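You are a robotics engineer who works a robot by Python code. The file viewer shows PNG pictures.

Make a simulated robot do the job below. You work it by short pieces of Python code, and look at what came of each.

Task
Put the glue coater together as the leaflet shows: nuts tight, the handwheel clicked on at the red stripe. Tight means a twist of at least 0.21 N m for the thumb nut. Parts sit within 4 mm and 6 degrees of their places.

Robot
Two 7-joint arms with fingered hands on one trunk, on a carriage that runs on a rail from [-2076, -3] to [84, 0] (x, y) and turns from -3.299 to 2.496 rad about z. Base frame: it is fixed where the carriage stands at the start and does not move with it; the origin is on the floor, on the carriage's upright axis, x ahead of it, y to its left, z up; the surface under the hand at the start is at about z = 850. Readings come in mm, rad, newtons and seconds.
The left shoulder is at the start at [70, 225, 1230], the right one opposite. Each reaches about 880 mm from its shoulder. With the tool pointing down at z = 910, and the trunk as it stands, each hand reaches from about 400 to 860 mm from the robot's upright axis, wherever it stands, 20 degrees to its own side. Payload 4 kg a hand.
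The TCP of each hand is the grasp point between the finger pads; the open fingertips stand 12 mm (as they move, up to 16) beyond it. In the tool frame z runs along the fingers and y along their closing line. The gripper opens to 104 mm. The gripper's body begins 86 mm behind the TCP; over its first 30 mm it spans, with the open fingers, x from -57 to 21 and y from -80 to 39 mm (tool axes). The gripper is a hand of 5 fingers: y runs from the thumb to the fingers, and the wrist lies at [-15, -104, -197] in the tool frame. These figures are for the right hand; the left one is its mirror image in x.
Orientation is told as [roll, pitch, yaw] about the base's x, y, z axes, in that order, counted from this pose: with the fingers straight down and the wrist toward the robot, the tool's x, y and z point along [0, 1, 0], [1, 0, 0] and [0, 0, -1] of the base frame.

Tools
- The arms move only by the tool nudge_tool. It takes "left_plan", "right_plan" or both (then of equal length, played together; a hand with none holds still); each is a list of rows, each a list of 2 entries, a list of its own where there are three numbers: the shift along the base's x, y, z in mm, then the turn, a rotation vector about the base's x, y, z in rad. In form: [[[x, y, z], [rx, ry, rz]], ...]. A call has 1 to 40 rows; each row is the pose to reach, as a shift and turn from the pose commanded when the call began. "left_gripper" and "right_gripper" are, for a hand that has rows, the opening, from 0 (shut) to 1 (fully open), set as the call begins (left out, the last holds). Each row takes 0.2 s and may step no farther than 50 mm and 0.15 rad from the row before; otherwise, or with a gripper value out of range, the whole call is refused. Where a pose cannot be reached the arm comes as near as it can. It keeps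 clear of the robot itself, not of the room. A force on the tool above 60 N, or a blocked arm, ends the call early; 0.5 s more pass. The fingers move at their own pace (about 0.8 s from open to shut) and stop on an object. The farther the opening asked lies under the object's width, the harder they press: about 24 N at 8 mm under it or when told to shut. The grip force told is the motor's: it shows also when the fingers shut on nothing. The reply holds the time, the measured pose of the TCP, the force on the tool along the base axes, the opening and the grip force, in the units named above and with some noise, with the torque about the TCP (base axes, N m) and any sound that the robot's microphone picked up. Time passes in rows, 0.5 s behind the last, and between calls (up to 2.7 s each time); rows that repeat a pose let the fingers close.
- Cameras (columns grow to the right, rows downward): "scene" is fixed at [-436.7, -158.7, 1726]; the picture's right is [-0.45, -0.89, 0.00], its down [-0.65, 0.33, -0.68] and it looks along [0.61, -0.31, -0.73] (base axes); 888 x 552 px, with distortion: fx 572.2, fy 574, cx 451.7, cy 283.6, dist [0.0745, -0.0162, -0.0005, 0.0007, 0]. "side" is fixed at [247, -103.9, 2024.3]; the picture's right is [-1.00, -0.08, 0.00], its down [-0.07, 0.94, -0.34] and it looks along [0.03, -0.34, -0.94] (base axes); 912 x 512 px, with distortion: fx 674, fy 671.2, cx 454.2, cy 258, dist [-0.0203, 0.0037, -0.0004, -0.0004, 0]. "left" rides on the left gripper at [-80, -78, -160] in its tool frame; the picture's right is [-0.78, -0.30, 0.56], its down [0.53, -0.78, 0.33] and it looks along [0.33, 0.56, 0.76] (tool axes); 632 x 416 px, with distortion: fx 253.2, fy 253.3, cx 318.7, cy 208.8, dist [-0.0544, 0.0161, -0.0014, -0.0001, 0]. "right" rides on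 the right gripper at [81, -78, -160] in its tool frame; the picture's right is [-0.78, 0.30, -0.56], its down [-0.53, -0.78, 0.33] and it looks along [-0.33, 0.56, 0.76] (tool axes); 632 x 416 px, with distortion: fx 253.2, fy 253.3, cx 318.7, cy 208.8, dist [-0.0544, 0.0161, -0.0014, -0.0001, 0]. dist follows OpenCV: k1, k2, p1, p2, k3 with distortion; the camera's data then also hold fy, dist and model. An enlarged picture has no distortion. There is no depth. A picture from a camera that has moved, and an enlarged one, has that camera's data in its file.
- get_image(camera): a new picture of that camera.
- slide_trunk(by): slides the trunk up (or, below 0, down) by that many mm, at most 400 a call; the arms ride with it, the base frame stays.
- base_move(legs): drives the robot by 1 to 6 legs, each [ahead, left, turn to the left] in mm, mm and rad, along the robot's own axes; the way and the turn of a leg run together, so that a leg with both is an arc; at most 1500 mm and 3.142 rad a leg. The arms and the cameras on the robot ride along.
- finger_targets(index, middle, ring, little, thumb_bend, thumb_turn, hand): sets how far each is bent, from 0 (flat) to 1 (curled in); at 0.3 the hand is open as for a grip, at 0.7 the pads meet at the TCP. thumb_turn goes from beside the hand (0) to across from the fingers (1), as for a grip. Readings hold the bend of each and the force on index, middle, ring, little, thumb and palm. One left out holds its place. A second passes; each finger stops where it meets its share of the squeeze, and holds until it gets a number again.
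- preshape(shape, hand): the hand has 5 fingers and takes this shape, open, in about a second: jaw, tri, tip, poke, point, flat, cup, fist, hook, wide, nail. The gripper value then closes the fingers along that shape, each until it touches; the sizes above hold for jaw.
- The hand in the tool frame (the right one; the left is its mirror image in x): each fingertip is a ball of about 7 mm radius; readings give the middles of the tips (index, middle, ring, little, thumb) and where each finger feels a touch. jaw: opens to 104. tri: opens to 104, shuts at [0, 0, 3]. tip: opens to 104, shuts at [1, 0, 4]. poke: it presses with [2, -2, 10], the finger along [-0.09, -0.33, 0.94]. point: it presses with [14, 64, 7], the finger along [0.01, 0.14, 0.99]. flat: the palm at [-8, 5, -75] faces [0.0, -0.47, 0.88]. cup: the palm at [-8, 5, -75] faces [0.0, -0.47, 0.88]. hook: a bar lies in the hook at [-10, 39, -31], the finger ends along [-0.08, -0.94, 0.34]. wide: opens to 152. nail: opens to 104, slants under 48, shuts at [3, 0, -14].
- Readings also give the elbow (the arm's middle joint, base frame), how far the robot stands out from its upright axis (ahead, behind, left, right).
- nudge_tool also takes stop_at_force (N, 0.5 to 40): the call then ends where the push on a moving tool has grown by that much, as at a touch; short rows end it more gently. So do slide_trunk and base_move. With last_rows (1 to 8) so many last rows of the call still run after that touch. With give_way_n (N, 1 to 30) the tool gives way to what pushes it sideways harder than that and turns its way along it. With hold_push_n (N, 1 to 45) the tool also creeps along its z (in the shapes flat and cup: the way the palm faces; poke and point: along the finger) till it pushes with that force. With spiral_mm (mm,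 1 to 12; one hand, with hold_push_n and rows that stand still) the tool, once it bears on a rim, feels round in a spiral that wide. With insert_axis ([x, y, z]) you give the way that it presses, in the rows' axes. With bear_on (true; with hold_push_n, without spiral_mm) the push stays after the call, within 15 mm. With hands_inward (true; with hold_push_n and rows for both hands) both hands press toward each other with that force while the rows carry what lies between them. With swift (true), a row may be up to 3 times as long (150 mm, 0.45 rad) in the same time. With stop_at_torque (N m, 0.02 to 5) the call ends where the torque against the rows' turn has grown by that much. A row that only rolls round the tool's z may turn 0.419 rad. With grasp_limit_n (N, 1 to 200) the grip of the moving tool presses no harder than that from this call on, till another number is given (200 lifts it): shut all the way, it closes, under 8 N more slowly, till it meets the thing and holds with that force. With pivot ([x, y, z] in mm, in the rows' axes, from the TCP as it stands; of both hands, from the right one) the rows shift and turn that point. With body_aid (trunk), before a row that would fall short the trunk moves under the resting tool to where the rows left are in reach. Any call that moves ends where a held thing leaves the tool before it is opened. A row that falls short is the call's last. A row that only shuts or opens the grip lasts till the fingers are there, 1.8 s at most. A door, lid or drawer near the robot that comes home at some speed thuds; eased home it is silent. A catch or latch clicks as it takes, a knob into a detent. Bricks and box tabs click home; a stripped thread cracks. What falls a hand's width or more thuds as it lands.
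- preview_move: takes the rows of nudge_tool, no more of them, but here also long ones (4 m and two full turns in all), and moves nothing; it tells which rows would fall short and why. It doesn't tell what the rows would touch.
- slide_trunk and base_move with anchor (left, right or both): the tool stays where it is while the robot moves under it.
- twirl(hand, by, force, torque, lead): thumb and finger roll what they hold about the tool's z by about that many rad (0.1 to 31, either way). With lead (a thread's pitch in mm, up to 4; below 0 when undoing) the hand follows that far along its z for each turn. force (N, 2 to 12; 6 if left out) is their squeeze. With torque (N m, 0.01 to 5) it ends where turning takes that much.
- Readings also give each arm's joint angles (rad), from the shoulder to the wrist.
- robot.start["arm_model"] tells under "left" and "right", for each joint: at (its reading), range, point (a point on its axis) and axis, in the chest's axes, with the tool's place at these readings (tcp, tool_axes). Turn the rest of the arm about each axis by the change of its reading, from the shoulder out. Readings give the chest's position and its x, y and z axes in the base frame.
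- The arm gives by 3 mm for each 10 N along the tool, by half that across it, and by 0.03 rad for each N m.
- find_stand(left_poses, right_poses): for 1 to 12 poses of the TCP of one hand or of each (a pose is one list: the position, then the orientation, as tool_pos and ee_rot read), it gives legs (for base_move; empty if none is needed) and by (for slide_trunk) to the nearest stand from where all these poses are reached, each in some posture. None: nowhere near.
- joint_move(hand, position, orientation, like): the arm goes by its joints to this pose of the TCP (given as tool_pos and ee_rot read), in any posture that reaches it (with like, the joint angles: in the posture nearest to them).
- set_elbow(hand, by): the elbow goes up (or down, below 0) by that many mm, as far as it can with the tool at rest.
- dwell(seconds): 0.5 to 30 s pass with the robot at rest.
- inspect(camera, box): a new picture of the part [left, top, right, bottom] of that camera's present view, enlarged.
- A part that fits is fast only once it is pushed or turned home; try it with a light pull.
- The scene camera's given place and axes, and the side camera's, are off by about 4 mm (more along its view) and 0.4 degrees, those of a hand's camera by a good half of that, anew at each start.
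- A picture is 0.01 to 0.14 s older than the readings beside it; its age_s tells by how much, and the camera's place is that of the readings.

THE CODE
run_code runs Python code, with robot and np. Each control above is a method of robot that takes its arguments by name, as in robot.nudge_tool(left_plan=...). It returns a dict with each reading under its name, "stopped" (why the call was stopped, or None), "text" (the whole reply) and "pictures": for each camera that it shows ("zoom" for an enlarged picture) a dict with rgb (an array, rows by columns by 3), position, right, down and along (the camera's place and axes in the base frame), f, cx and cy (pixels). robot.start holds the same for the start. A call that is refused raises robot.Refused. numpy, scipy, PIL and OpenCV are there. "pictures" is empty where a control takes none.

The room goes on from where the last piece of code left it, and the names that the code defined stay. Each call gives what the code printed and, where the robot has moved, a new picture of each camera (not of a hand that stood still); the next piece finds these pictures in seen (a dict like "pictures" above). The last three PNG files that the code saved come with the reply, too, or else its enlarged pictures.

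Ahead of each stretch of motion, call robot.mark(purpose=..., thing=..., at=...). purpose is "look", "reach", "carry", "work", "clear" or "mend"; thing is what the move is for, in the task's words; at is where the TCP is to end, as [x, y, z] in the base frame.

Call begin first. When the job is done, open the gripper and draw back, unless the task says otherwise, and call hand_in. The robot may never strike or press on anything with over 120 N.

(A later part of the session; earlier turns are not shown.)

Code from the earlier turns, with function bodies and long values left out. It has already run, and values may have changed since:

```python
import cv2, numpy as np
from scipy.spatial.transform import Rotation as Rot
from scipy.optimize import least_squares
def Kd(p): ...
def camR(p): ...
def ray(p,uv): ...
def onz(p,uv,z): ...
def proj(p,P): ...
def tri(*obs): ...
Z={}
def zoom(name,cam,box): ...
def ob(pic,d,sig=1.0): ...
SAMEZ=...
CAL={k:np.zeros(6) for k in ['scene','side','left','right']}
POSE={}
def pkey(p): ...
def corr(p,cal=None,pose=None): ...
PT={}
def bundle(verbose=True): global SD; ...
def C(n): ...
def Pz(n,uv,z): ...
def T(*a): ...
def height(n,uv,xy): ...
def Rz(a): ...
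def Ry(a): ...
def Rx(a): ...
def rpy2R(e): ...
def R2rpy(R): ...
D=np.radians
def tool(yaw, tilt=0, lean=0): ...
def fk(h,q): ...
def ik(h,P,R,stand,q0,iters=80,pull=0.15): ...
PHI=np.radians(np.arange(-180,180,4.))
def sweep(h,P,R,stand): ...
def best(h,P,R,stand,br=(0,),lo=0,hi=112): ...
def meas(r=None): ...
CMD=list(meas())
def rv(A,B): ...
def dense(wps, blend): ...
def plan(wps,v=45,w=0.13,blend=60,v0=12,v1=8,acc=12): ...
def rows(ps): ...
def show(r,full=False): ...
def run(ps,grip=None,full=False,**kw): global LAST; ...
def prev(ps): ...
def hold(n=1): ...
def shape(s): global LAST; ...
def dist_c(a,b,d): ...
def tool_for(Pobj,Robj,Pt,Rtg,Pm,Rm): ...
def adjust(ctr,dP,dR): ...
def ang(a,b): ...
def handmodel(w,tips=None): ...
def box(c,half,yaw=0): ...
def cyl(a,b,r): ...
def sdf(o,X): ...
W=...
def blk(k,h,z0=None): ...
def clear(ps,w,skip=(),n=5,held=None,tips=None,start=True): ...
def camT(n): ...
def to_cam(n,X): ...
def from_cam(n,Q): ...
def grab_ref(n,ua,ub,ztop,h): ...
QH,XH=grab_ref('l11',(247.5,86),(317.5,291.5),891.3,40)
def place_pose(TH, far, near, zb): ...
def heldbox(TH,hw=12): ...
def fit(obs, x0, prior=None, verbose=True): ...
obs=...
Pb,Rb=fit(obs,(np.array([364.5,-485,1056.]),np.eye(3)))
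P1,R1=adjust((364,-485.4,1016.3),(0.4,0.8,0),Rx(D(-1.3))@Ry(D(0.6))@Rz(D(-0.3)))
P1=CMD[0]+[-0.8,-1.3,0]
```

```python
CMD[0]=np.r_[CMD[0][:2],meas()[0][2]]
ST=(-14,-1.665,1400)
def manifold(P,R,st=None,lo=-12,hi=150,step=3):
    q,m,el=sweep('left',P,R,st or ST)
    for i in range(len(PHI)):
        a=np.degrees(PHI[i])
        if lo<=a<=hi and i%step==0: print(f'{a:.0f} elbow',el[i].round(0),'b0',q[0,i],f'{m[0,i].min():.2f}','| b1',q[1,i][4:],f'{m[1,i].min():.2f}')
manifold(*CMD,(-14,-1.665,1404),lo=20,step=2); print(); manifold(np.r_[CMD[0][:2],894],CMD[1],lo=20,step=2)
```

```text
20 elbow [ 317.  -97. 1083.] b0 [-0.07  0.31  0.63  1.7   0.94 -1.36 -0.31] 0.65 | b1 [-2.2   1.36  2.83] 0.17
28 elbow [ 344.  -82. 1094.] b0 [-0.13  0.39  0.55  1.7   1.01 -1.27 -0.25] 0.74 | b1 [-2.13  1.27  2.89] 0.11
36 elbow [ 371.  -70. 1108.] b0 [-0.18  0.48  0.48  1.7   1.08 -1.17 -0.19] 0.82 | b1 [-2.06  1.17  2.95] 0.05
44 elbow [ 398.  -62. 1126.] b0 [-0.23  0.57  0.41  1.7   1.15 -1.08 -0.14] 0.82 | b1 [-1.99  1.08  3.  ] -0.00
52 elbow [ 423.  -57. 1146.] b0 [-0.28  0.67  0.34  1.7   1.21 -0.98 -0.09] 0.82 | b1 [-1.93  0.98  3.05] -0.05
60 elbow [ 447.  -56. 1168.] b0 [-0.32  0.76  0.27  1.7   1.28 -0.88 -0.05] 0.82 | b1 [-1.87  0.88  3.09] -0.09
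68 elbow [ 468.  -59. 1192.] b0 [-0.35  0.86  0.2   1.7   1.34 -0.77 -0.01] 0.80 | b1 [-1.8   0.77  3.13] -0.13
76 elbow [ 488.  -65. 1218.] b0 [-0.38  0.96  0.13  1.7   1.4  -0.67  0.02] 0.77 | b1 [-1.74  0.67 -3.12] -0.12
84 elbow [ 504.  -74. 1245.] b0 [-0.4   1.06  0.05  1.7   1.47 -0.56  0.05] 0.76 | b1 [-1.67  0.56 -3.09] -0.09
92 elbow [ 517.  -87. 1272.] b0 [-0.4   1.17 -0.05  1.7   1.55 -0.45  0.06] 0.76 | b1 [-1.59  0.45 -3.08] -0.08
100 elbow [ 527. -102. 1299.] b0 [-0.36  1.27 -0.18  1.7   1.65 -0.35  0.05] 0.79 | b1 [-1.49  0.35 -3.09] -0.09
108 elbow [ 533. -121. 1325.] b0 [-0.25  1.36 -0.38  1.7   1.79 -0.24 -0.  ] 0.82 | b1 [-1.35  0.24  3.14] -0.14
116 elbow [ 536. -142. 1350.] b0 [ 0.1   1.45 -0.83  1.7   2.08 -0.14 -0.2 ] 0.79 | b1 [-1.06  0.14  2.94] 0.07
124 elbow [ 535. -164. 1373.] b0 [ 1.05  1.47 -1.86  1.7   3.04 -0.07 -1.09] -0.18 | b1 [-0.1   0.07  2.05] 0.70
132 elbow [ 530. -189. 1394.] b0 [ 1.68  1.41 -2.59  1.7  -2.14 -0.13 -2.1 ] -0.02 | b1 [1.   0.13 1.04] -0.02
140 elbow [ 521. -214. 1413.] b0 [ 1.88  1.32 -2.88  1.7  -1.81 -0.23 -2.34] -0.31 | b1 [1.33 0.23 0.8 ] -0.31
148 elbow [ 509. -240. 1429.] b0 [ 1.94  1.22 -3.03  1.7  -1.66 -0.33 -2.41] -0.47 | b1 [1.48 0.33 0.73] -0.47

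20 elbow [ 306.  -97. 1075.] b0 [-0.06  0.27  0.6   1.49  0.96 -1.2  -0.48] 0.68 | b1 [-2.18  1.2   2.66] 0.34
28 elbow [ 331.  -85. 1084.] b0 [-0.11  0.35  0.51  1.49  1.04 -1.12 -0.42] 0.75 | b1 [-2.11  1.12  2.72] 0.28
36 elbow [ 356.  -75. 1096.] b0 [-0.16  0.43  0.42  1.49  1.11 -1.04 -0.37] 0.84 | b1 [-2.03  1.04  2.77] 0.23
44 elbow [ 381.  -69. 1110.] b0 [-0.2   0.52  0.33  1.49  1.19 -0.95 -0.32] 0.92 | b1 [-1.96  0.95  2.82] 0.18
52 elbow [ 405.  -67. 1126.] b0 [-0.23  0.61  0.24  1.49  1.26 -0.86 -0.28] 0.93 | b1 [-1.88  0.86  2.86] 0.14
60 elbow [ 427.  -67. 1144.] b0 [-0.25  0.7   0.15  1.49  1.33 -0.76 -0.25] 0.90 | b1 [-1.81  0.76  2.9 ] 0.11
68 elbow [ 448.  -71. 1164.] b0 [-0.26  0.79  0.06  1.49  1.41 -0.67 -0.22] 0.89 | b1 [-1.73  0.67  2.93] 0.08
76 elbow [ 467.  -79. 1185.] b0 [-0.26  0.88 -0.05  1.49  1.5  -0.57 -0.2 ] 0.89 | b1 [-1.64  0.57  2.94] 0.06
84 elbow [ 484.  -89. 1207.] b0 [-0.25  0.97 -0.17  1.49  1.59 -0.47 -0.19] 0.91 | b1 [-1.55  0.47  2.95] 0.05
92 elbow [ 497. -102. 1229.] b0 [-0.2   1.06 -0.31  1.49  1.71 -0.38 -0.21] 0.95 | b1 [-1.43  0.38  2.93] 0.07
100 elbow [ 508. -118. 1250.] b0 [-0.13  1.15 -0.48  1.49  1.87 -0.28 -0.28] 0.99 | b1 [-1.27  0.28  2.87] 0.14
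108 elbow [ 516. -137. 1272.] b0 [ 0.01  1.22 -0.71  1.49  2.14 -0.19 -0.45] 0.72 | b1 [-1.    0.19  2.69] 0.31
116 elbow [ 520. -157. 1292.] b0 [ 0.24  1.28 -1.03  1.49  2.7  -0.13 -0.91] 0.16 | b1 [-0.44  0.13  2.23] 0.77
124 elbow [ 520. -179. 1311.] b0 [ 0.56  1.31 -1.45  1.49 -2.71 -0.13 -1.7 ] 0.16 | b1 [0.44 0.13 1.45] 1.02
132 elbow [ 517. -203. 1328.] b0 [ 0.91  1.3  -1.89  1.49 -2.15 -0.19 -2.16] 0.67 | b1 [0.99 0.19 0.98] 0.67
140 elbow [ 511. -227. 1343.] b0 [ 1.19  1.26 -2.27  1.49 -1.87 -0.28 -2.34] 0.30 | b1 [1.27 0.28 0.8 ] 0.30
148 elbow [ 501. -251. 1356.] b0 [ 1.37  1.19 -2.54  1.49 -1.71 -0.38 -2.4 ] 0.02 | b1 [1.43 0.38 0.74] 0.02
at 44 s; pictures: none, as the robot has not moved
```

```python
robot.mark(purpose='carry',thing='brass bearing block',at=[366,-484,894])
LAST=robot.slide_trunk(by=-82,stop_at_force=8); show(LAST,True); CMD[0]=meas()[0]; print(LAST.get('left_touch'))
zoom('c15','scene',[345,180,485,305])
```

```text
t 49.7 stop: the force on the tool changed by as much as was asked; the commanded pose is now the measured one | P [ 366.2 -484.8  901. ] dP [ -0.1  -1.5 -71.7] dR(mrad) [-0.32 -4.5  -0.33] | F [0.0, 0.2, -4.4] T [0.05, 0.01, -0.02] | w 85.3 gf 24.0 [14.7, 7.1, 0.1, 0.0, 22.1, 0.1]
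   > stopped: the force on the tool changed by as much as was asked; the commanded pose is now the measured one
   tips [[-5.0, 49.0, 4.2], [10.9, 50.1, 4.7], [27.5, 44.1, -0.1], [43.7, 45.9, -13.0], [1.1, -46.7, 3.9]] bend [0.37, 0.37, 0.42, 0.42, 0.37, 0.99] 
   q [-1.115, 2.011, -0.028, 1.724, 1.576, 0.4, 0.712] elbow [495.9, -256.5, 1365.2] chest [-14.5, 0.1, 1320.2]
[[-5.0, 45.5, 3.2], [11.0, 46.3, 4.5], None, None, [0.5, -42.4, 0.5]]
at 50 s; pictures: scene, right, left, side, 125_zoom.png
```

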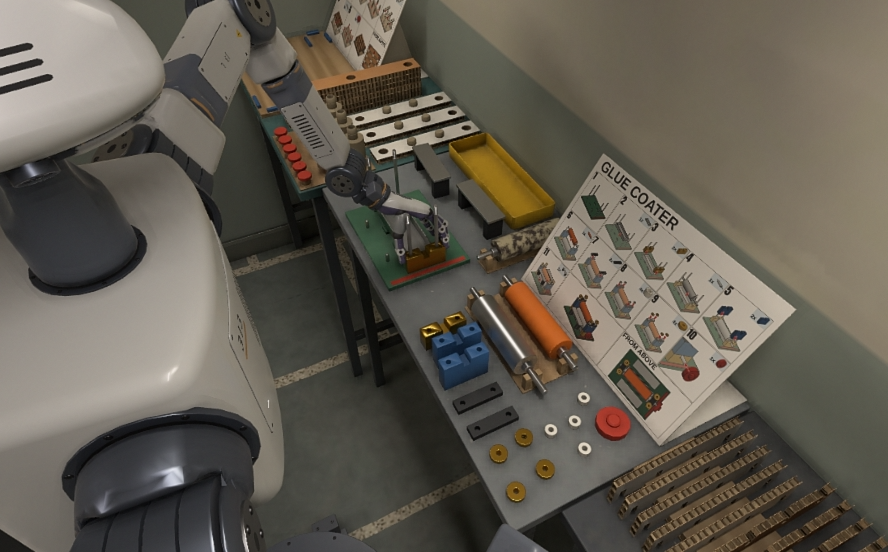

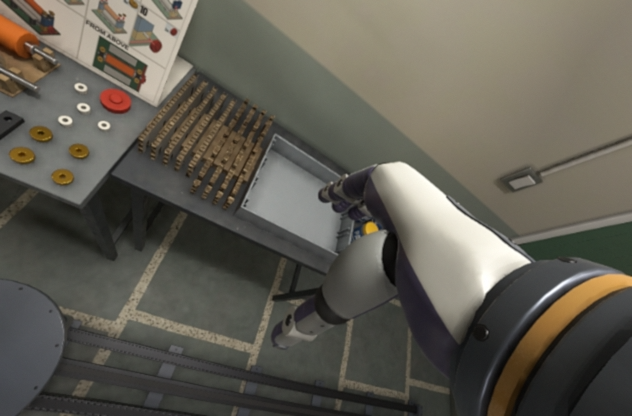

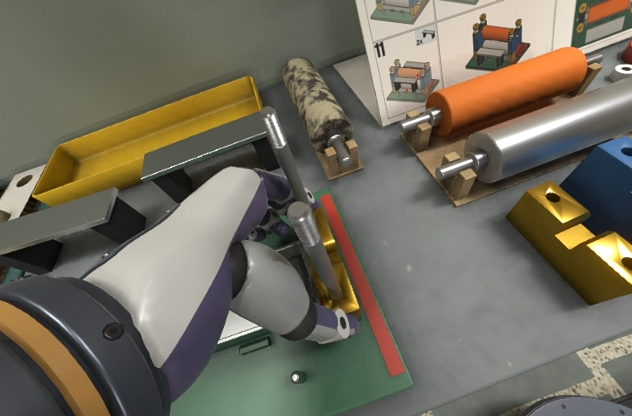

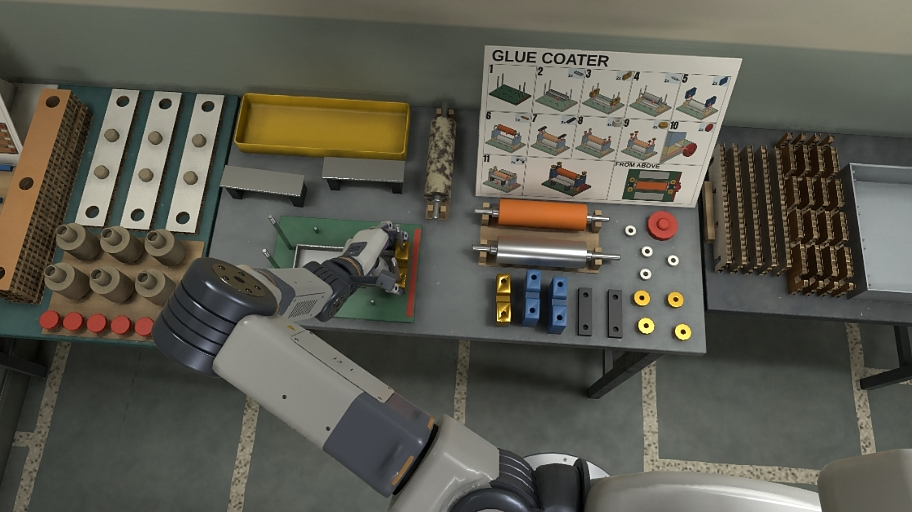

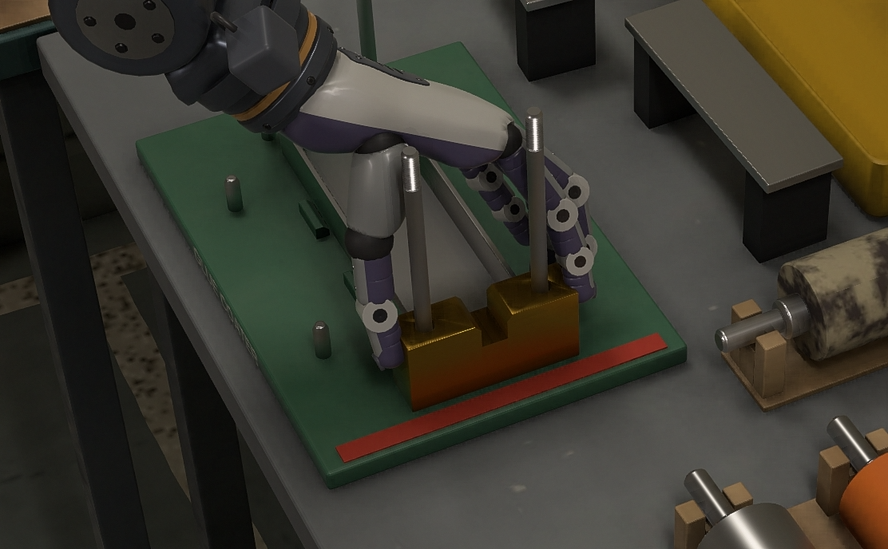

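```python
for u,xy in [((407,347),(352.3,-440.7)),((414,411),(352.3,-440.7)),((579,291),(352.4,-528.6)),((579,354),(352.4,-528.6))]: print(height('c15',u,np.array(xy)))
print(PT['Cb'],PT['y1a'])
zoom('l15','left',[260,190,410,335]); zoom('c15b','scene',[390,225,464,285]);
```

```text
(np.float64(907.4787887874256), np.float64(0.30226568940062787))
(np.float64(864.8690979975617), np.float64(0.9699427210496672))
(np.float64(905.5626027303057), np.float64(0.6416687545715937))
(np.float64(863.7072914402348), np.float64(0.1256699178509789))
[ 364.29 -454.62  862.48] [ 301.67 -434.01  892.62]
at 50 s; pictures: 127_zoom.png, 128_zoom.png
```

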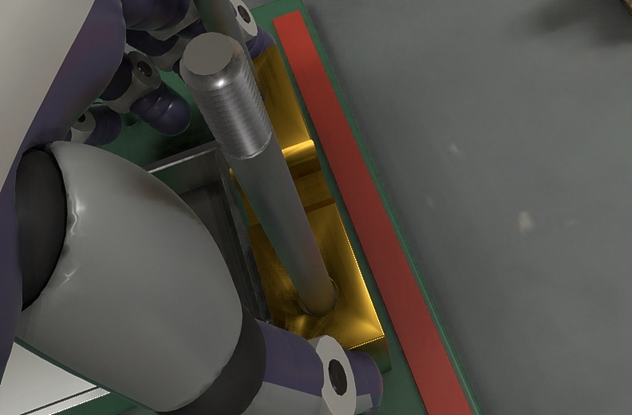

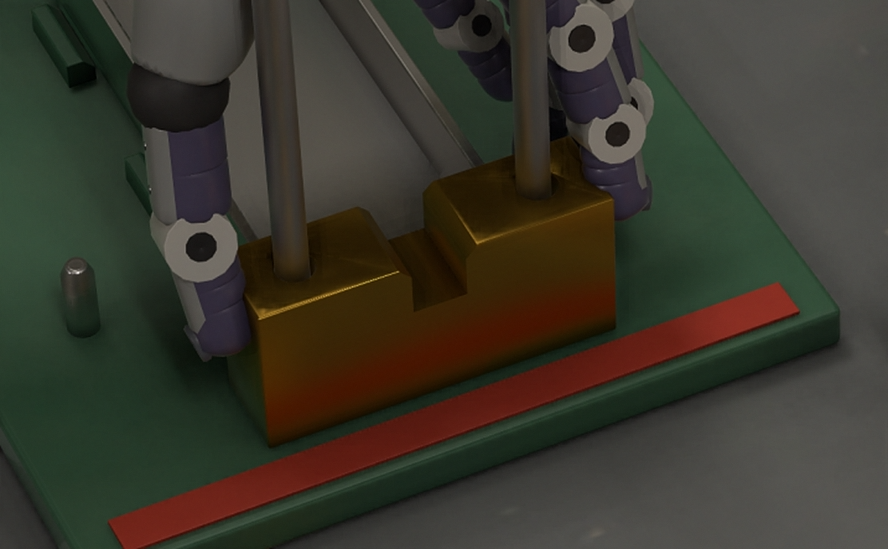

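```python
r=run([(CMD[0]+[0,0,-d],CMD[1]) for d in (2,4)],full=True)
BZ=862.5
W['y1']=box((364.3,-484.6,BZ+21),(44,12,21),90); W['base']=box((469,-484.5,BZ-6),(134.5,93.5,6)); W['tray']=box((469,-485.5,BZ+11),(90,30,11)); W['y2']=blk('y2',42)
for k in 'ABCD': p=PT[k+'t']; W['stud'+k]=cyl((p[0],p[1],BZ),p,4); p=PT['pin'+k]; W['pin'+k]=cyl((p[0],p[1],BZ),p,4)
def fkw(q,st):
    p,R,pts,_=fk('left',q); Rb=Rz(st[1]); o=np.array([st[0],0,st[2]]); return Rb@p+o,Rb@R,Rb@pts[3]+o
c2=(PT['y2a']+PT['y2b'])/2; G2=np.array([c2[0],c2[1],885.]); Ry2=tool(ang('y2b','y2a'),-25); print(G2,ang('y2b','y2a'))
for zc in (1320,1400):
    print(zc); manifold(G2+[0,0,120],Ry2,(-14,-1.665,zc),lo=20,hi=100,step=4)
print(fkw(LAST['left_joint angles'],(-14,-1.665,1320))[0])
```

```text
t 50.4 stop: None | P [ 367.  -485.1  898.8] dP [ 0.8 -0.3  1.8] dR(mrad) [-4.32 -5.5   0.7 ] | F [2.0, 2.3, 4.0] T [0.09, 0.01, -0.05] | w 85.1 gf 24.0 [14.0, 6.0, 0.0, 0.0, 21.7, 0.0]
   > left joints allow a turn about the tool's z of: [0.0, -0.873]
   tips [[-5.0, 49.0, 4.2], [10.9, 50.1, 4.7], [27.5, 44.1, -0.1], [43.7, 45.9, -13.0], [-0.4, -46.5, 4.4]] bend [0.38, 0.37, 0.42, 0.42, 0.37, 0.99] 
   q [-1.131, 2.012, -0.019, 1.716, 1.571, 0.407, 0.719] elbow [497.1, -257.9, 1365.4] chest [-14.8, 0.4, 1320.5]
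[ 178.57 -439.08  885.  ] -87.65966888928264
1320
28 elbow [ 341.  -67. 1010.] b0 [-0.18  0.4   0.17  2.37  0.64 -1.42  0.51] 0.15 | b1 [-2.5   1.42 -2.63] 0.15
44 elbow [ 412.  -72. 1052.] b0 [-0.22  0.65  0.07  2.37  0.68 -1.26  0.73] 0.15 | b1 [-2.46  1.26 -2.41] 0.15
60 elbow [ 470.  -89. 1108.] b0 [-0.22  0.9  -0.05  2.37  0.68 -1.09  0.95] 0.15 | b1 [-2.46  1.09 -2.19] 0.15
76 elbow [ 510. -117. 1175.] b0 [-0.15  1.15 -0.23  2.37  0.64 -0.93  1.2 ] 0.15 | b1 [-2.5   0.93 -1.94] 0.15
92 elbow [ 530. -154. 1246.] b0 [ 0.22  1.37 -0.72  2.37  0.54 -0.78  1.49] 0.15 | b1 [-2.61  0.78 -1.65] 0.15
1400
28 elbow [ 324.  -27. 1088.] b0 [-0.3   0.34  0.13  2.2   0.58 -1.18  0.38] 0.31 | b1 [-2.56  1.18 -2.76] 0.24
44 elbow [ 395.  -40. 1123.] b0 [-0.31  0.58 -0.    2.2   0.59 -1.03  0.62] 0.31 | b1 [-2.55  1.03 -2.52] 0.31
60 elbow [ 453.  -67. 1169.] b0 [-0.29  0.82 -0.16  2.2   0.55 -0.89  0.88] 0.31 | b1 [-2.59  0.89 -2.26] 0.27
76 elbow [ 495. -106. 1224.] b0 [-0.18  1.05 -0.39  2.2   0.46 -0.77  1.18] 0.31 | b1 [-2.68  0.77 -1.96] 0.18
92 elbow [ 517. -154. 1283.] b0 [ 0.17  1.25 -0.85  2.2   0.3  -0.67  1.54] 0.31 | b1 [-2.84  0.67 -1.6 ] 0.02
[ 365.87 -485.6   898.1 ]
at 50 s; pictures: scene, side
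```

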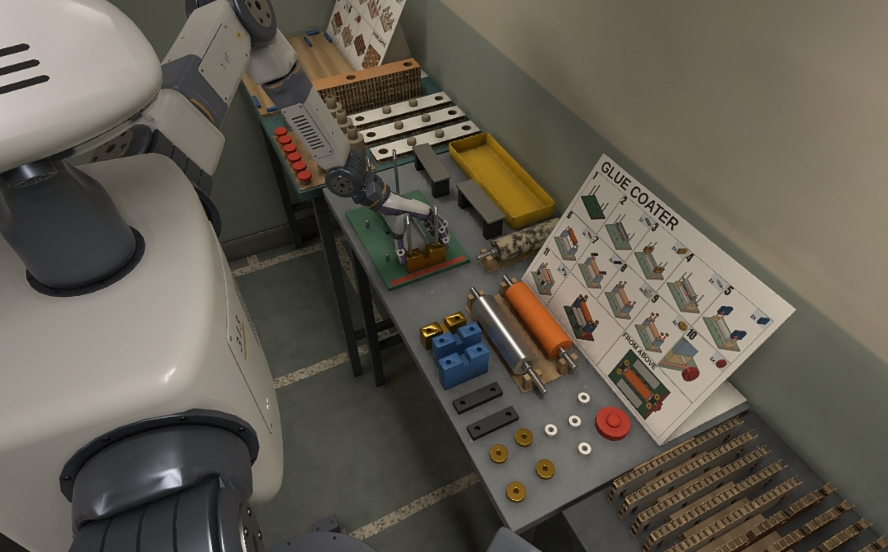

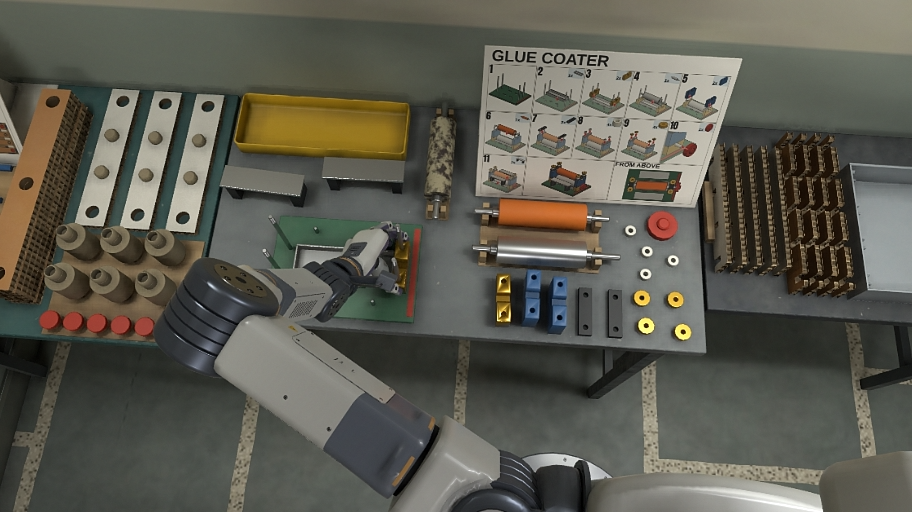

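```python
robot.mark(purpose='clear',thing='brass bearing block',at=[375,-484,1070])
P0=CMD[0].copy()
ps=[(P0+[0,0,1.5],CMD[1])]*2+plan([(P0+[3,0,30],CMD[1]),(P0+[8,0,95],CMD[1])],v0=8,acc=9)
clear(ps,98)
r=run(ps,grip=0.97,full=True)
LAST=robot.slide_trunk(by=80); CMD[0]=CMD[0]+[0,0,80]; show(LAST,True)
ps=plan([((G2[0]+20,G2[1],1072),None,60),(G2+[0,0,90],Ry2,30),(G2,Ry2)]); prev(ps); clear(ps,98)
```

```text
clearance: y1 3.7 thumb3 r1 | studD 4.9 index0 r1 | studC 7.8 thumb0 r1 | pinD 8.1 little2 r1 | base 16.2 ring2 r1
t 52.6 stop: None | P [ 374.  -484.1  988.8] dP [-0.2  0.7 -3.2] dR(mrad) [-1.31 -6.5   2.71] | F [-0.8, -0.9, 0.1] T [0.03, 0.0, -0.03] | w 94.7 gf 0.0 [0.0, 0.0, 0.0, 0.0, 0.0, 0.0]
   > left joints allow a turn about the tool's z of: [1.222, -0.175]
   tips [[-6.0, 56.9, 2.5], [10.6, 57.2, 3.8], [27.0, 56.9, 1.0], [42.8, 56.5, -18.7], [-0.1, -58.1, 2.0]] bend [0.33, 0.31, 0.32, 0.32, 0.34, 0.98] 
   q [-0.66, 2.135, -0.408, 1.873, 1.44, 0.401, 0.941] elbow [483.7, -239.3, 1447.0] chest [-13.8, 0.7, 1322.3]
t 54.4 stop: None | P [ 375.  -483.1 1067.7] dP [ 0.8  1.7 -4.3] dR(mrad) [-3.31 -9.5   0.78] | F [-1.1, 1.0, 0.3] T [0.01, -0.01, 0.04] | w 94.7 gf 0.0 [0.0, 0.0, 0.1, 0.0, 0.0, 0.1]
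   tips [[-6.0, 56.9, 2.5], [10.6, 57.2, 3.8], [27.0, 56.9, 1.0], [42.8, 56.5, -18.7], [-0.1, -58.1, 2.0]] bend [0.33, 0.31, 0.32, 0.32, 0.34, 0.98] 
   q [-0.67, 2.14, -0.408, 1.871, 1.449, 0.412, 0.935] elbow [481.6, -239.1, 1532.4] chest [-13.6, -0.4, 1401.8]
11 rows: every row is in reach
clearance: steel -0.9 middle1 r11 | y2 3.9 thumb3 r11 | post219-531 8.2 ring1 r11 | board 13.8 ring2 r11 | bench 15.3 ring2 r11
at 55 s; pictures: scene, right, left, side
```

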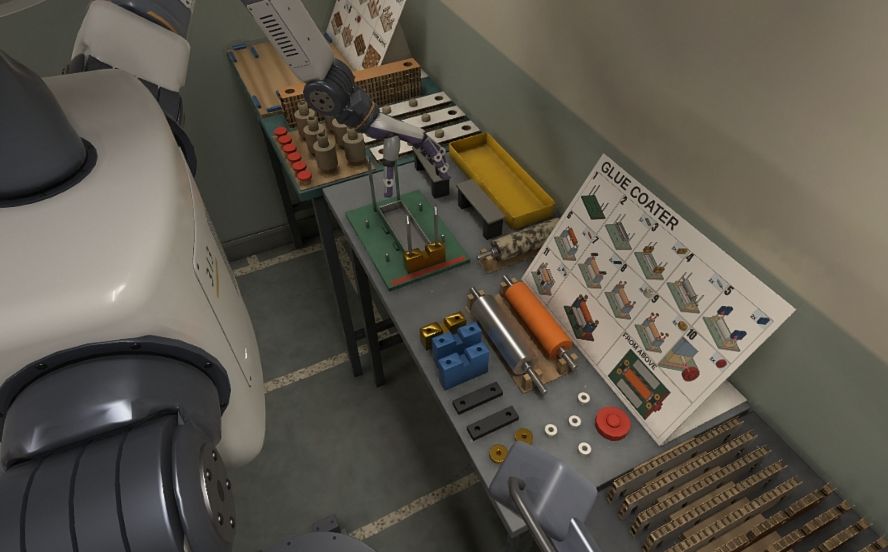

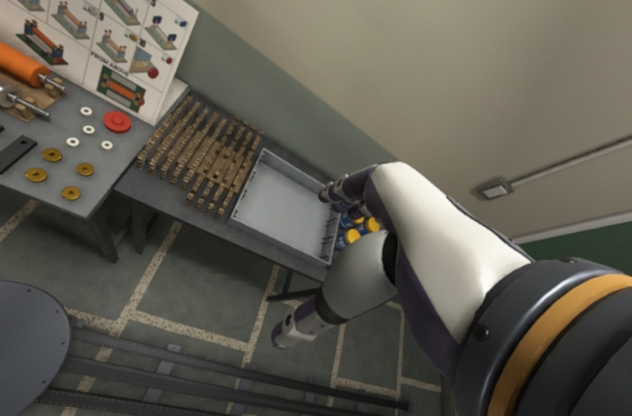

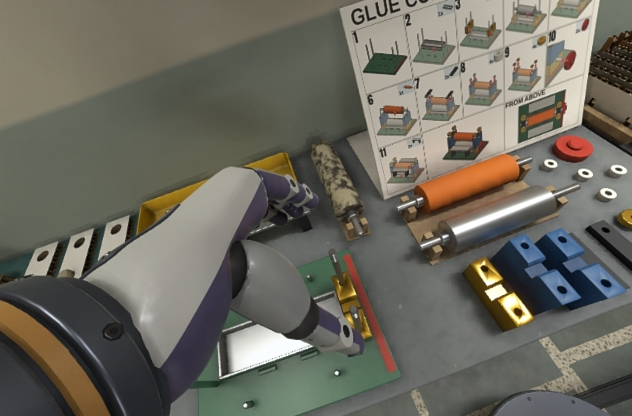

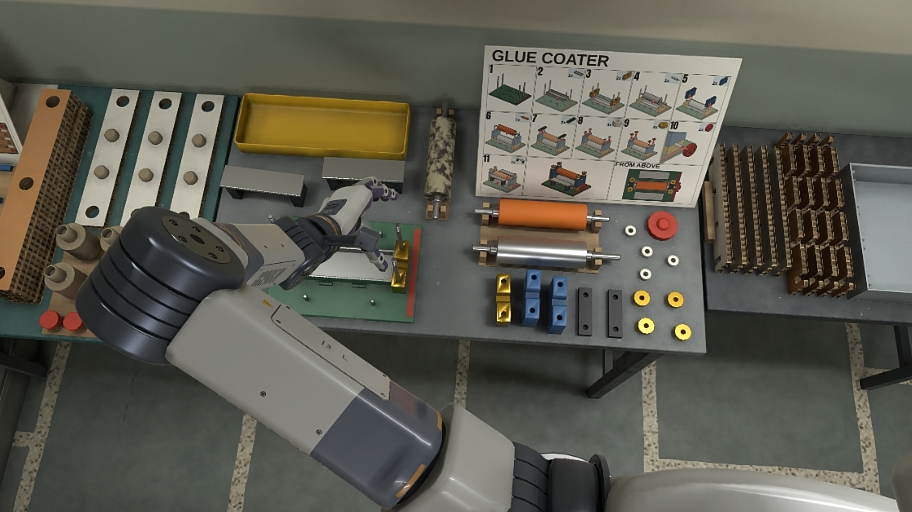

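```python
def qat(P,R,phi,st=None):
    q,m,el=sweep('left',P,R,st or ST); i=np.abs(PHI-D(phi)).argmin(); return q[0,i]
qn=np.array(LAST['left_joint angles']); Ptg=G2+[0,0,140]
for phi in (40,60):
    qt=qat(Ptg,Ry2,phi); pp=[fkw((1-t)*qn+t*qt,ST) for t in np.linspace(0,1,11)]
    print(qt); print(np.array([np.r_[p[0],np.degrees(R2rpy(p[1])),p[2]] for p in pp]).round(0)); clear([(p[0],p[1]) for p in pp],98)
```

```text
[-0.3   0.53  0.05  2.25  0.61 -1.13  0.59]
[[ 374. -484. 1066.  -25.   -1.  -90.  481. -242. 1527.]
 [ 355. -460. 1041.  -27.    1.  -91.  508. -211. 1493.]
 [ 331. -441. 1022.  -28.    3.  -92.  528. -181. 1453.]
 [ 305. -428. 1008.  -28.    3.  -93.  538. -152. 1410.]
 [ 279. -421. 1000.  -29.    3.  -94.  540. -125. 1365.]
 [ 254. -419.  996.  -29.    3.  -95.  534. -101. 1318.]
 [ 232. -421.  997.  -28.    1.  -95.  518.  -81. 1271.]
 [ 213. -425. 1001.  -27.    0.  -95.  495.  -65. 1226.]
 [ 199. -431. 1008.  -26.   -0.  -93.  464.  -53. 1184.]
 [ 187. -436. 1016.  -25.   -1.  -91.  426.  -45. 1146.]
 [ 179. -439. 1025.  -25.   -0.  -88.  382.  -41. 1114.]]
clearance: studD 0.0 ring2 r3 | studC 12.5 little1 r5 | y1 83.5 ring2 r4 | steel 87.4 middle2 r8 | post219-531 93.0 ring2 r8
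[-0.28  0.84 -0.13  2.25  0.58 -0.94  0.9 ]
[[ 374. -484. 1066.  -25.   -1.  -90.  481. -242. 1527.]
 [ 358. -460. 1045.  -26.    2.  -90.  504. -216. 1500.]
 [ 338. -439. 1027.  -27.    4.  -91.  521. -191. 1470.]
 [ 315. -424. 1013.  -28.    5.  -92.  533. -167. 1436.]
 [ 292. -414. 1004.  -29.    6.  -93.  540. -144. 1400.]
 [ 268. -410.  998.  -29.    6.  -94.  540. -125. 1362.]
 [ 246. -410.  996.  -28.    5.  -94.  535. -107. 1322.]
 [ 225. -413.  998.  -27.    4.  -94.  523.  -93. 1283.]
 [ 206. -420. 1004.  -27.    3.  -93.  506.  -82. 1245.]
 [ 191. -429. 1013.  -26.    1.  -91.  484.  -75. 1208.]
 [ 179. -439. 1025.  -25.   -0.  -88.  457.  -71. 1174.]]
clearance: studD 3.6 ring2 r3 | studC 4.5 little1 r5 | y1 81.6 ring2 r5 | steel 89.4 middle2 r9 | y2 92.8 middle2 r8
at 55 s; pictures: none, as the robot has not moved
```

```python
CMD[0]=CMD[0]+[0.3,1.0,-3.7]; CMD[1]=Rot.from_rotvec([-0.002,-0.007,0.002]).as_matrix()@CMD[1]
robot.mark(purpose='reach',thing='brass bearing block',at=[179,-438,885])
ps=plan([((G2[0]+15,G2[1],1066),None,60),(G2+[0,1,125],Ry2)],v0=10); clear(ps,96)
r=run(ps,grip=0.93,full=True)
```

```text
clearance: studD 40.9 ring2 r2 | studC 52.1 thumb3 r1 | steel 87.1 ring2 r8 | b1 93.6 middle2 r8 | y2 99.7 ring2 r8
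t 59.5 stop: None | P [ 179.9 -437.  1011.9] dP [1.33 1.08 1.9 ] dR(mrad) [-0.91 -2.37 -4.05] | F [0.3, 0.1, 0.0] T [0.02, -0.01, 0.01] | w 97.0 gf 0.1 [0.1, 0.0, 0.0, 0.0, 0.0, 0.0]
   > left joints allow a turn about the tool's z of: [0.524, -2.094]
   tips [[-5.4, 56.7, 4.0], [10.4, 55.9, 4.3], [26.8, 55.8, 1.2], [41.6, 53.9, -16.9], [0.0, -55.5, 3.3]] bend [0.32, 0.33, 0.32, 0.34, 0.32, 0.98] 
   q [0.051, 1.223, -0.696, 2.218, 0.358, -0.698, 1.45] elbow [516.3, -139.5, 1272.8] chest [-13.8, 0.4, 1401.7]
at 60 s; pictures: scene, left, side
```

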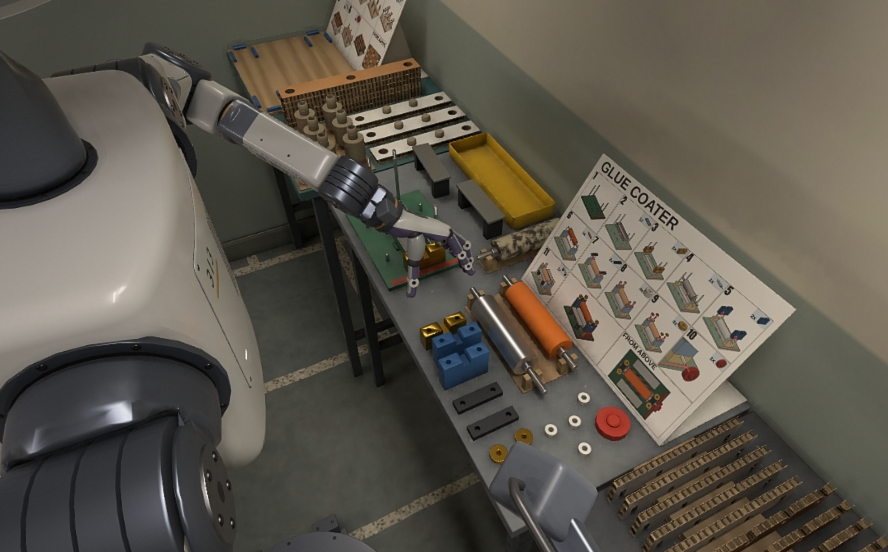

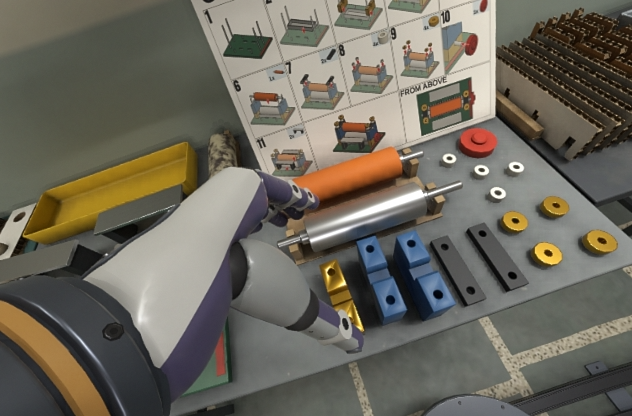

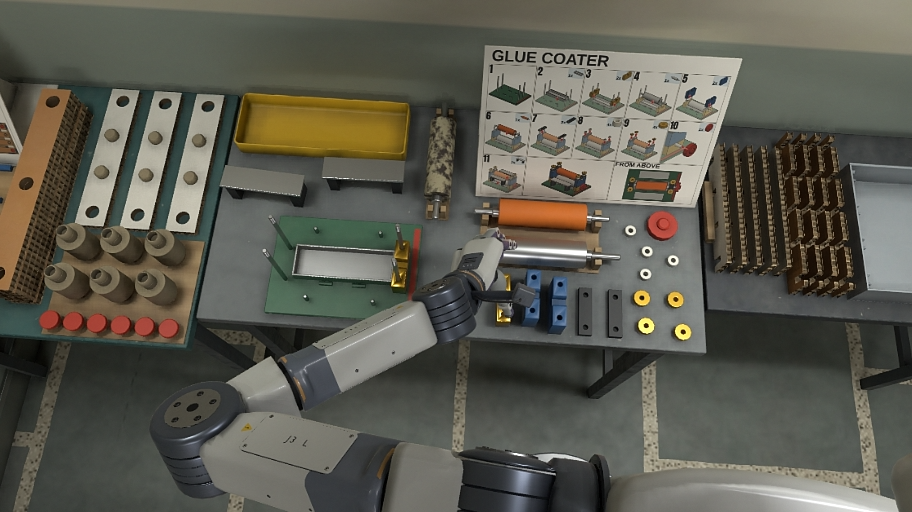

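```python
zoom('l16a','left',[310,215,530,360]); zoom('l16b','left',[420,115,632,280]); zoom('l16c','left',[265,135,475,275])
```

```text
at 60 s; pictures: 137_zoom.png, 138_zoom.png, 139_zoom.png
```

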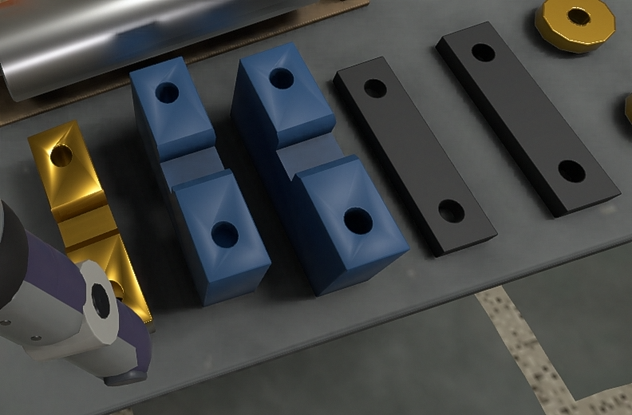

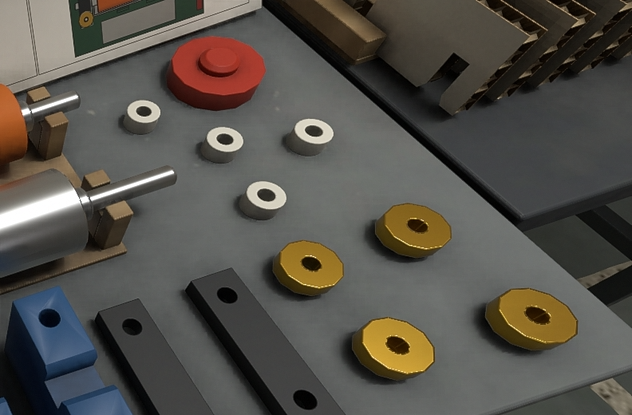

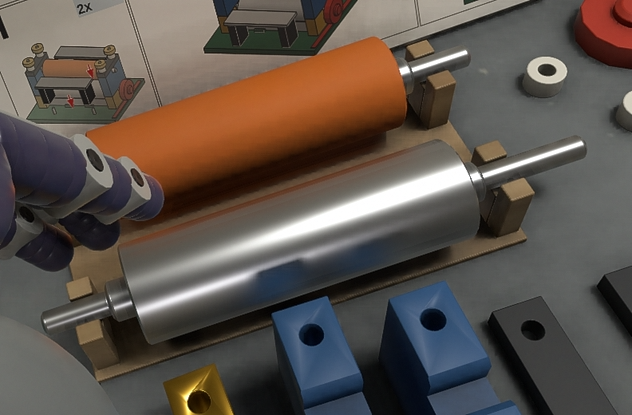

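```python
ob('l16a',{'y2b':(61.5,156),'b1b':(167,92),'b1a':(224.5,234.5),'b2b':(281.5,78),'b2a':(357.5,220.5),'p1b':(375,88.5),'p1a':(451.5,211),'p2b':(483.5,52.5),'p2a':(571.5,171)},1.0)
ob('l16b',{'sp1':(143.5,111),'sp2':(224.5,139),'sp3':(265.5,194.5),'sp4':(313.5,131),'n1':(312,263),'n2':(417.5,225),'n3':(398,344.5),'n4':(538,314),'hw':(219,58)},1.0)
ob('l16c',{'stE+':(44,322),'stE-':(582,147),'orE-':(467,58)},1.5)
ob('s1_parts',{'stE+':(81,180),'stE-':(583,213),'orE-':(546,82)},1.5)
ob('c_rollers',{'stE-':(504,499),'orE-':(624,399),'stE+':(214,93)},1.5)
ob('l2_c',{'stE+':(175,207),'orE+':(89,281)},1.2)
ob('l8b',{'stE+':(224,385),'orE+':(155,314),'orE-':(508,15)},1.5)
ob('l9d',{'stE+':(266,99),'orE+':(395,25)},1.5)
ob('s_roll',{'orE+':(138,147)},1.5)
SAMEZ.append(['stE+','stE-']); SAMEZ.append(['orE+','orE-'])
bundle(False)
for k in CAL: print(k,CAL[k])
for k in ['At','Bt','Ct','Dt','Ab','y2a','y2b','b1a','b1b','b2a','b2b','p1a','p1b','p2a','p2b','stE+','stE-','orE+','orE-','sp1','n1','hw']: print(k,PT[k],SD[k])
print(POSE[pkey(Z['l16a'])])
```

```text
outlier c_base tr2 [1.48 2.7 ]
  outlier c_rollers orE- [-1.34  3.2 ]
  outlier l16c orE- [-0.14 -2.52]
  outlier l2_b cB [-2.03  1.48]
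  outlier l8a cD [-2.29 -1.07]
  outlier r_base At [ 2.41 -2.19]
  outlier s6 q2_f- [-4.21 -0.32]
cost 130.7 n 439
scene [-2.36 -1.29  0.34 -3.37 -5.13  2.06]
side [ 0.29  0.91 -7.27 -3.56  6.27  3.87]
left [ 0.41 -2.82  1.64  2.28 -2.11 -0.86]
right [ 0.45  0.43 -3.91 -1.11 -0.57  2.61]
At [ 573.94 -454.33 1010.14] [0.51 0.49 1.09]
Bt [ 574.32 -514.32 1010.16] [0.59 0.5  1.09]
Ct [ 364.23 -454.64 1010.22] [0.4  0.41 1.08]
Dt [ 364.41 -514.59 1010.14] [0.41 0.42 1.08]
Ab [ 574.06 -454.37  862.29] [0.52 0.52 1.13]
y2a [ 177.42 -409.17  892.33] [0.42 0.45 1.13]
y2b [ 179.86 -469.16  892.32] [0.41 0.45 1.13]
b1a [ 129.57 -412.73  914.91] [0.47 0.48 1.14]
b1b [ 128.6  -472.72  914.94] [0.45 0.48 1.13]
b2a [  82.84 -402.91  914.9 ] [0.48 0.5  1.14]
b2b [  82.79 -462.89  914.93] [0.48 0.5  1.14]
p1a [  28.78 -402.92  862.19] [0.53 0.55 1.2 ]
p1b [  28.87 -462.9   862.18] [0.53 0.55 1.2 ]
p2a [ -25.15 -403.01  862.19] [0.54 0.57 1.2 ]
p2b [ -25.1  -462.98  862.18] [0.54 0.58 1.2 ]
stE+ [ 238.35 -531.29  885.22] [0.53 0.6  1.25]
stE- [ -28.59 -531.24  885.24] [0.67 0.75 1.26]
orE+ [ 238.31 -604.85  884.99] [0.53 0.7  1.32]
orE- [  -9.9  -605.6   885.02] [0.73 0.84 1.33]
sp1 [ -54.77 -595.92  862.06] [0.6  0.73 1.27]
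n1 [ -72.76 -464.24  864.76] [0.57 0.64 1.25]
hw [-114.78 -611.02  870.62] [0.64 0.82 1.43]
[ 0.15  0.06 -0.19  0.11  0.48  0.05]
at 60 s; pictures: none, as the robot has not moved
```

```python
def sync(k=0.7):
    P,R=meas(); CMD[0]=CMD[0]+k*(P-CMD[0]); CMD[1]=Rot.from_rotvec(k*rv(R,CMD[1])).as_matrix()@CMD[1]
sync()
W['steel']=cyl((34.3,-531.3,885.2),(194.3,-531.3,885.2),25); W['b1']=blk('b1',64.6); W['b2']=blk('b2',64.6); W['p1']=blk('p1',12); W['p2']=blk('p2',12)
W['orange']=cyl((34.2,-605.2,885),(194.2,-605.2,885),25)
G2=np.array([178.4,-438.6,885.5])
ps=plan([(G2+[0,0,70],Ry2),(G2,Ry2)],v=30,acc=5,v0=10,v1=4); clear(ps,96); prev(ps)
r=run(ps,full=True); print(r.get('left_touch'))
zoom('l17','left',[260,190,410,335]); print(proj(C('l17'),[PT['y2b'],PT['y2a']]))
```

```text
clearance: steel 1.2 middle1 r9 | y2 3.0 index2 r9 | post219-531 9.5 ring1 r9 | board 14.9 ring2 r9 | bench 15.8 ring2 r9
9 rows: every row is in reach
t 61.8 stop: None | P [ 178.3 -439.6  884.8] dP [-0.1 -1.  -0.7] dR(mrad) [-1.98 -0.42  4.95] | F [1.7, 2.0, 2.5] T [-0.07, -0.02, 0.13] | w 96.5 gf 0.1 [0.0, 3.2, 0.0, 0.1, 0.1, 0.0]
   > left joints allow a turn about the tool's z of: [5.411, -2.618]
   tips [[-5.4, 56.7, 4.0], [11.1, 54.1, 4.0], [26.8, 55.8, 1.2], [41.6, 53.9, -16.9], [0.0, -55.5, 3.3]] bend [0.32, 0.34, 0.32, 0.34, 0.32, 0.98] 
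   q [-0.028, 0.962, -0.747, 1.868, 0.162, -0.501, 1.386] elbow [474.2, -125.5, 1194.6] chest [-14.3, 0.8, 1402.4]
[None, [10.6, 69.2, -8.1], None, None, None]
[[236.9   95.36]
 [304.51 303.72]]
at 62 s; pictures: scene, left, side, 142_zoom.png
```

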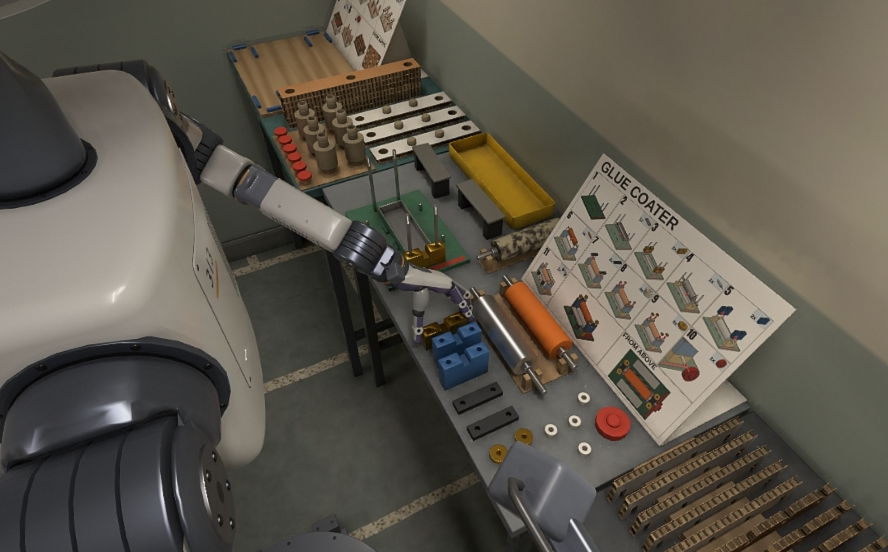

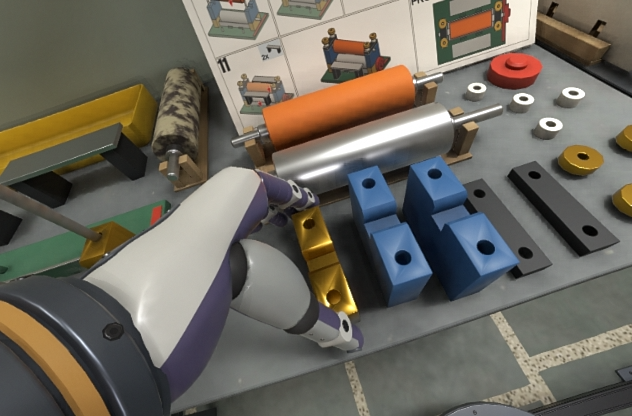

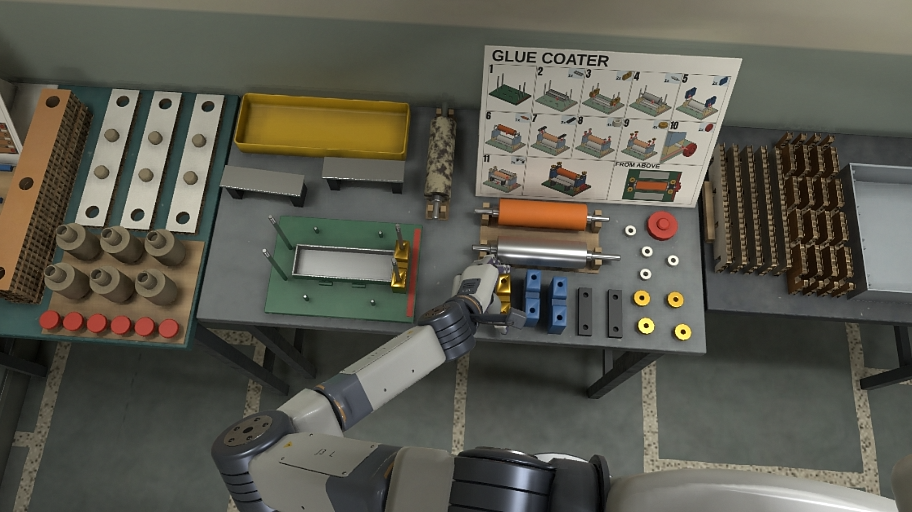

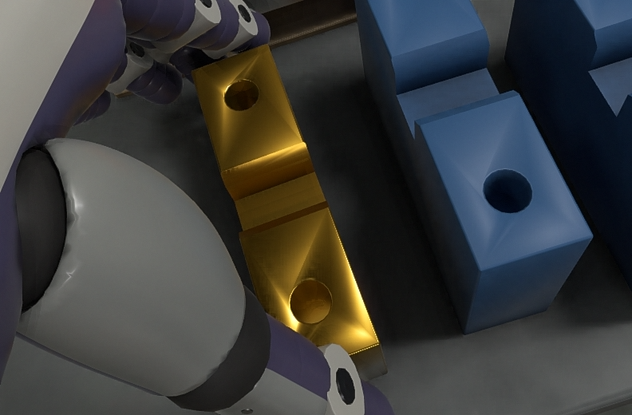

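```python
r=run(hold(1),grip=0.70,full=True); print(r.get('left_touch'))
zoom('l18','left',[260,190,410,335]); print(proj(C('l18'),[PT['y2b'],PT['y2a'],PT['b1a']]))
```

```text
t 63.1 stop: None | P [ 177.  -440.5  885.3] dP [-1.4 -1.9 -0.2] dR(mrad) [0.89 2.71 1.95] | F [0.8, 3.0, 1.5] T [0.04, -0.01, -0.01] | w 89.7 gf 24.0 [14.0, 6.1, 0.1, 0.0, 22.2, 0.0]
   > left_mean force: [0.27, 1.94, 0.84]
   > right_mean force: [0.13, -0.21, 0.01]
   > left joints allow a turn about the tool's z of: [5.411, -2.618]
   tips [[-6.1, 50.2, 4.9], [10.7, 49.4, 4.3], [27.6, 48.0, 1.5], [42.1, 44.8, -13.3], [0.2, -46.6, 3.7]] bend [0.36, 0.37, 0.39, 0.42, 0.36, 0.98] 
   q [-0.024, 0.963, -0.752, 1.866, 0.171, -0.501, 1.382] elbow [473.1, -125.4, 1193.3] chest [-14.6, 0.4, 1402.4]
[[-6.3, 45.8, -4.6], [10.8, 46.0, 3.1], None, None, [0.2, -42.4, -1.6]]
[[241.86  96.22]
 [310.99 303.86]
 [508.44 192.74]]
at 63 s; pictures: scene, left, side, 145_zoom.png
```

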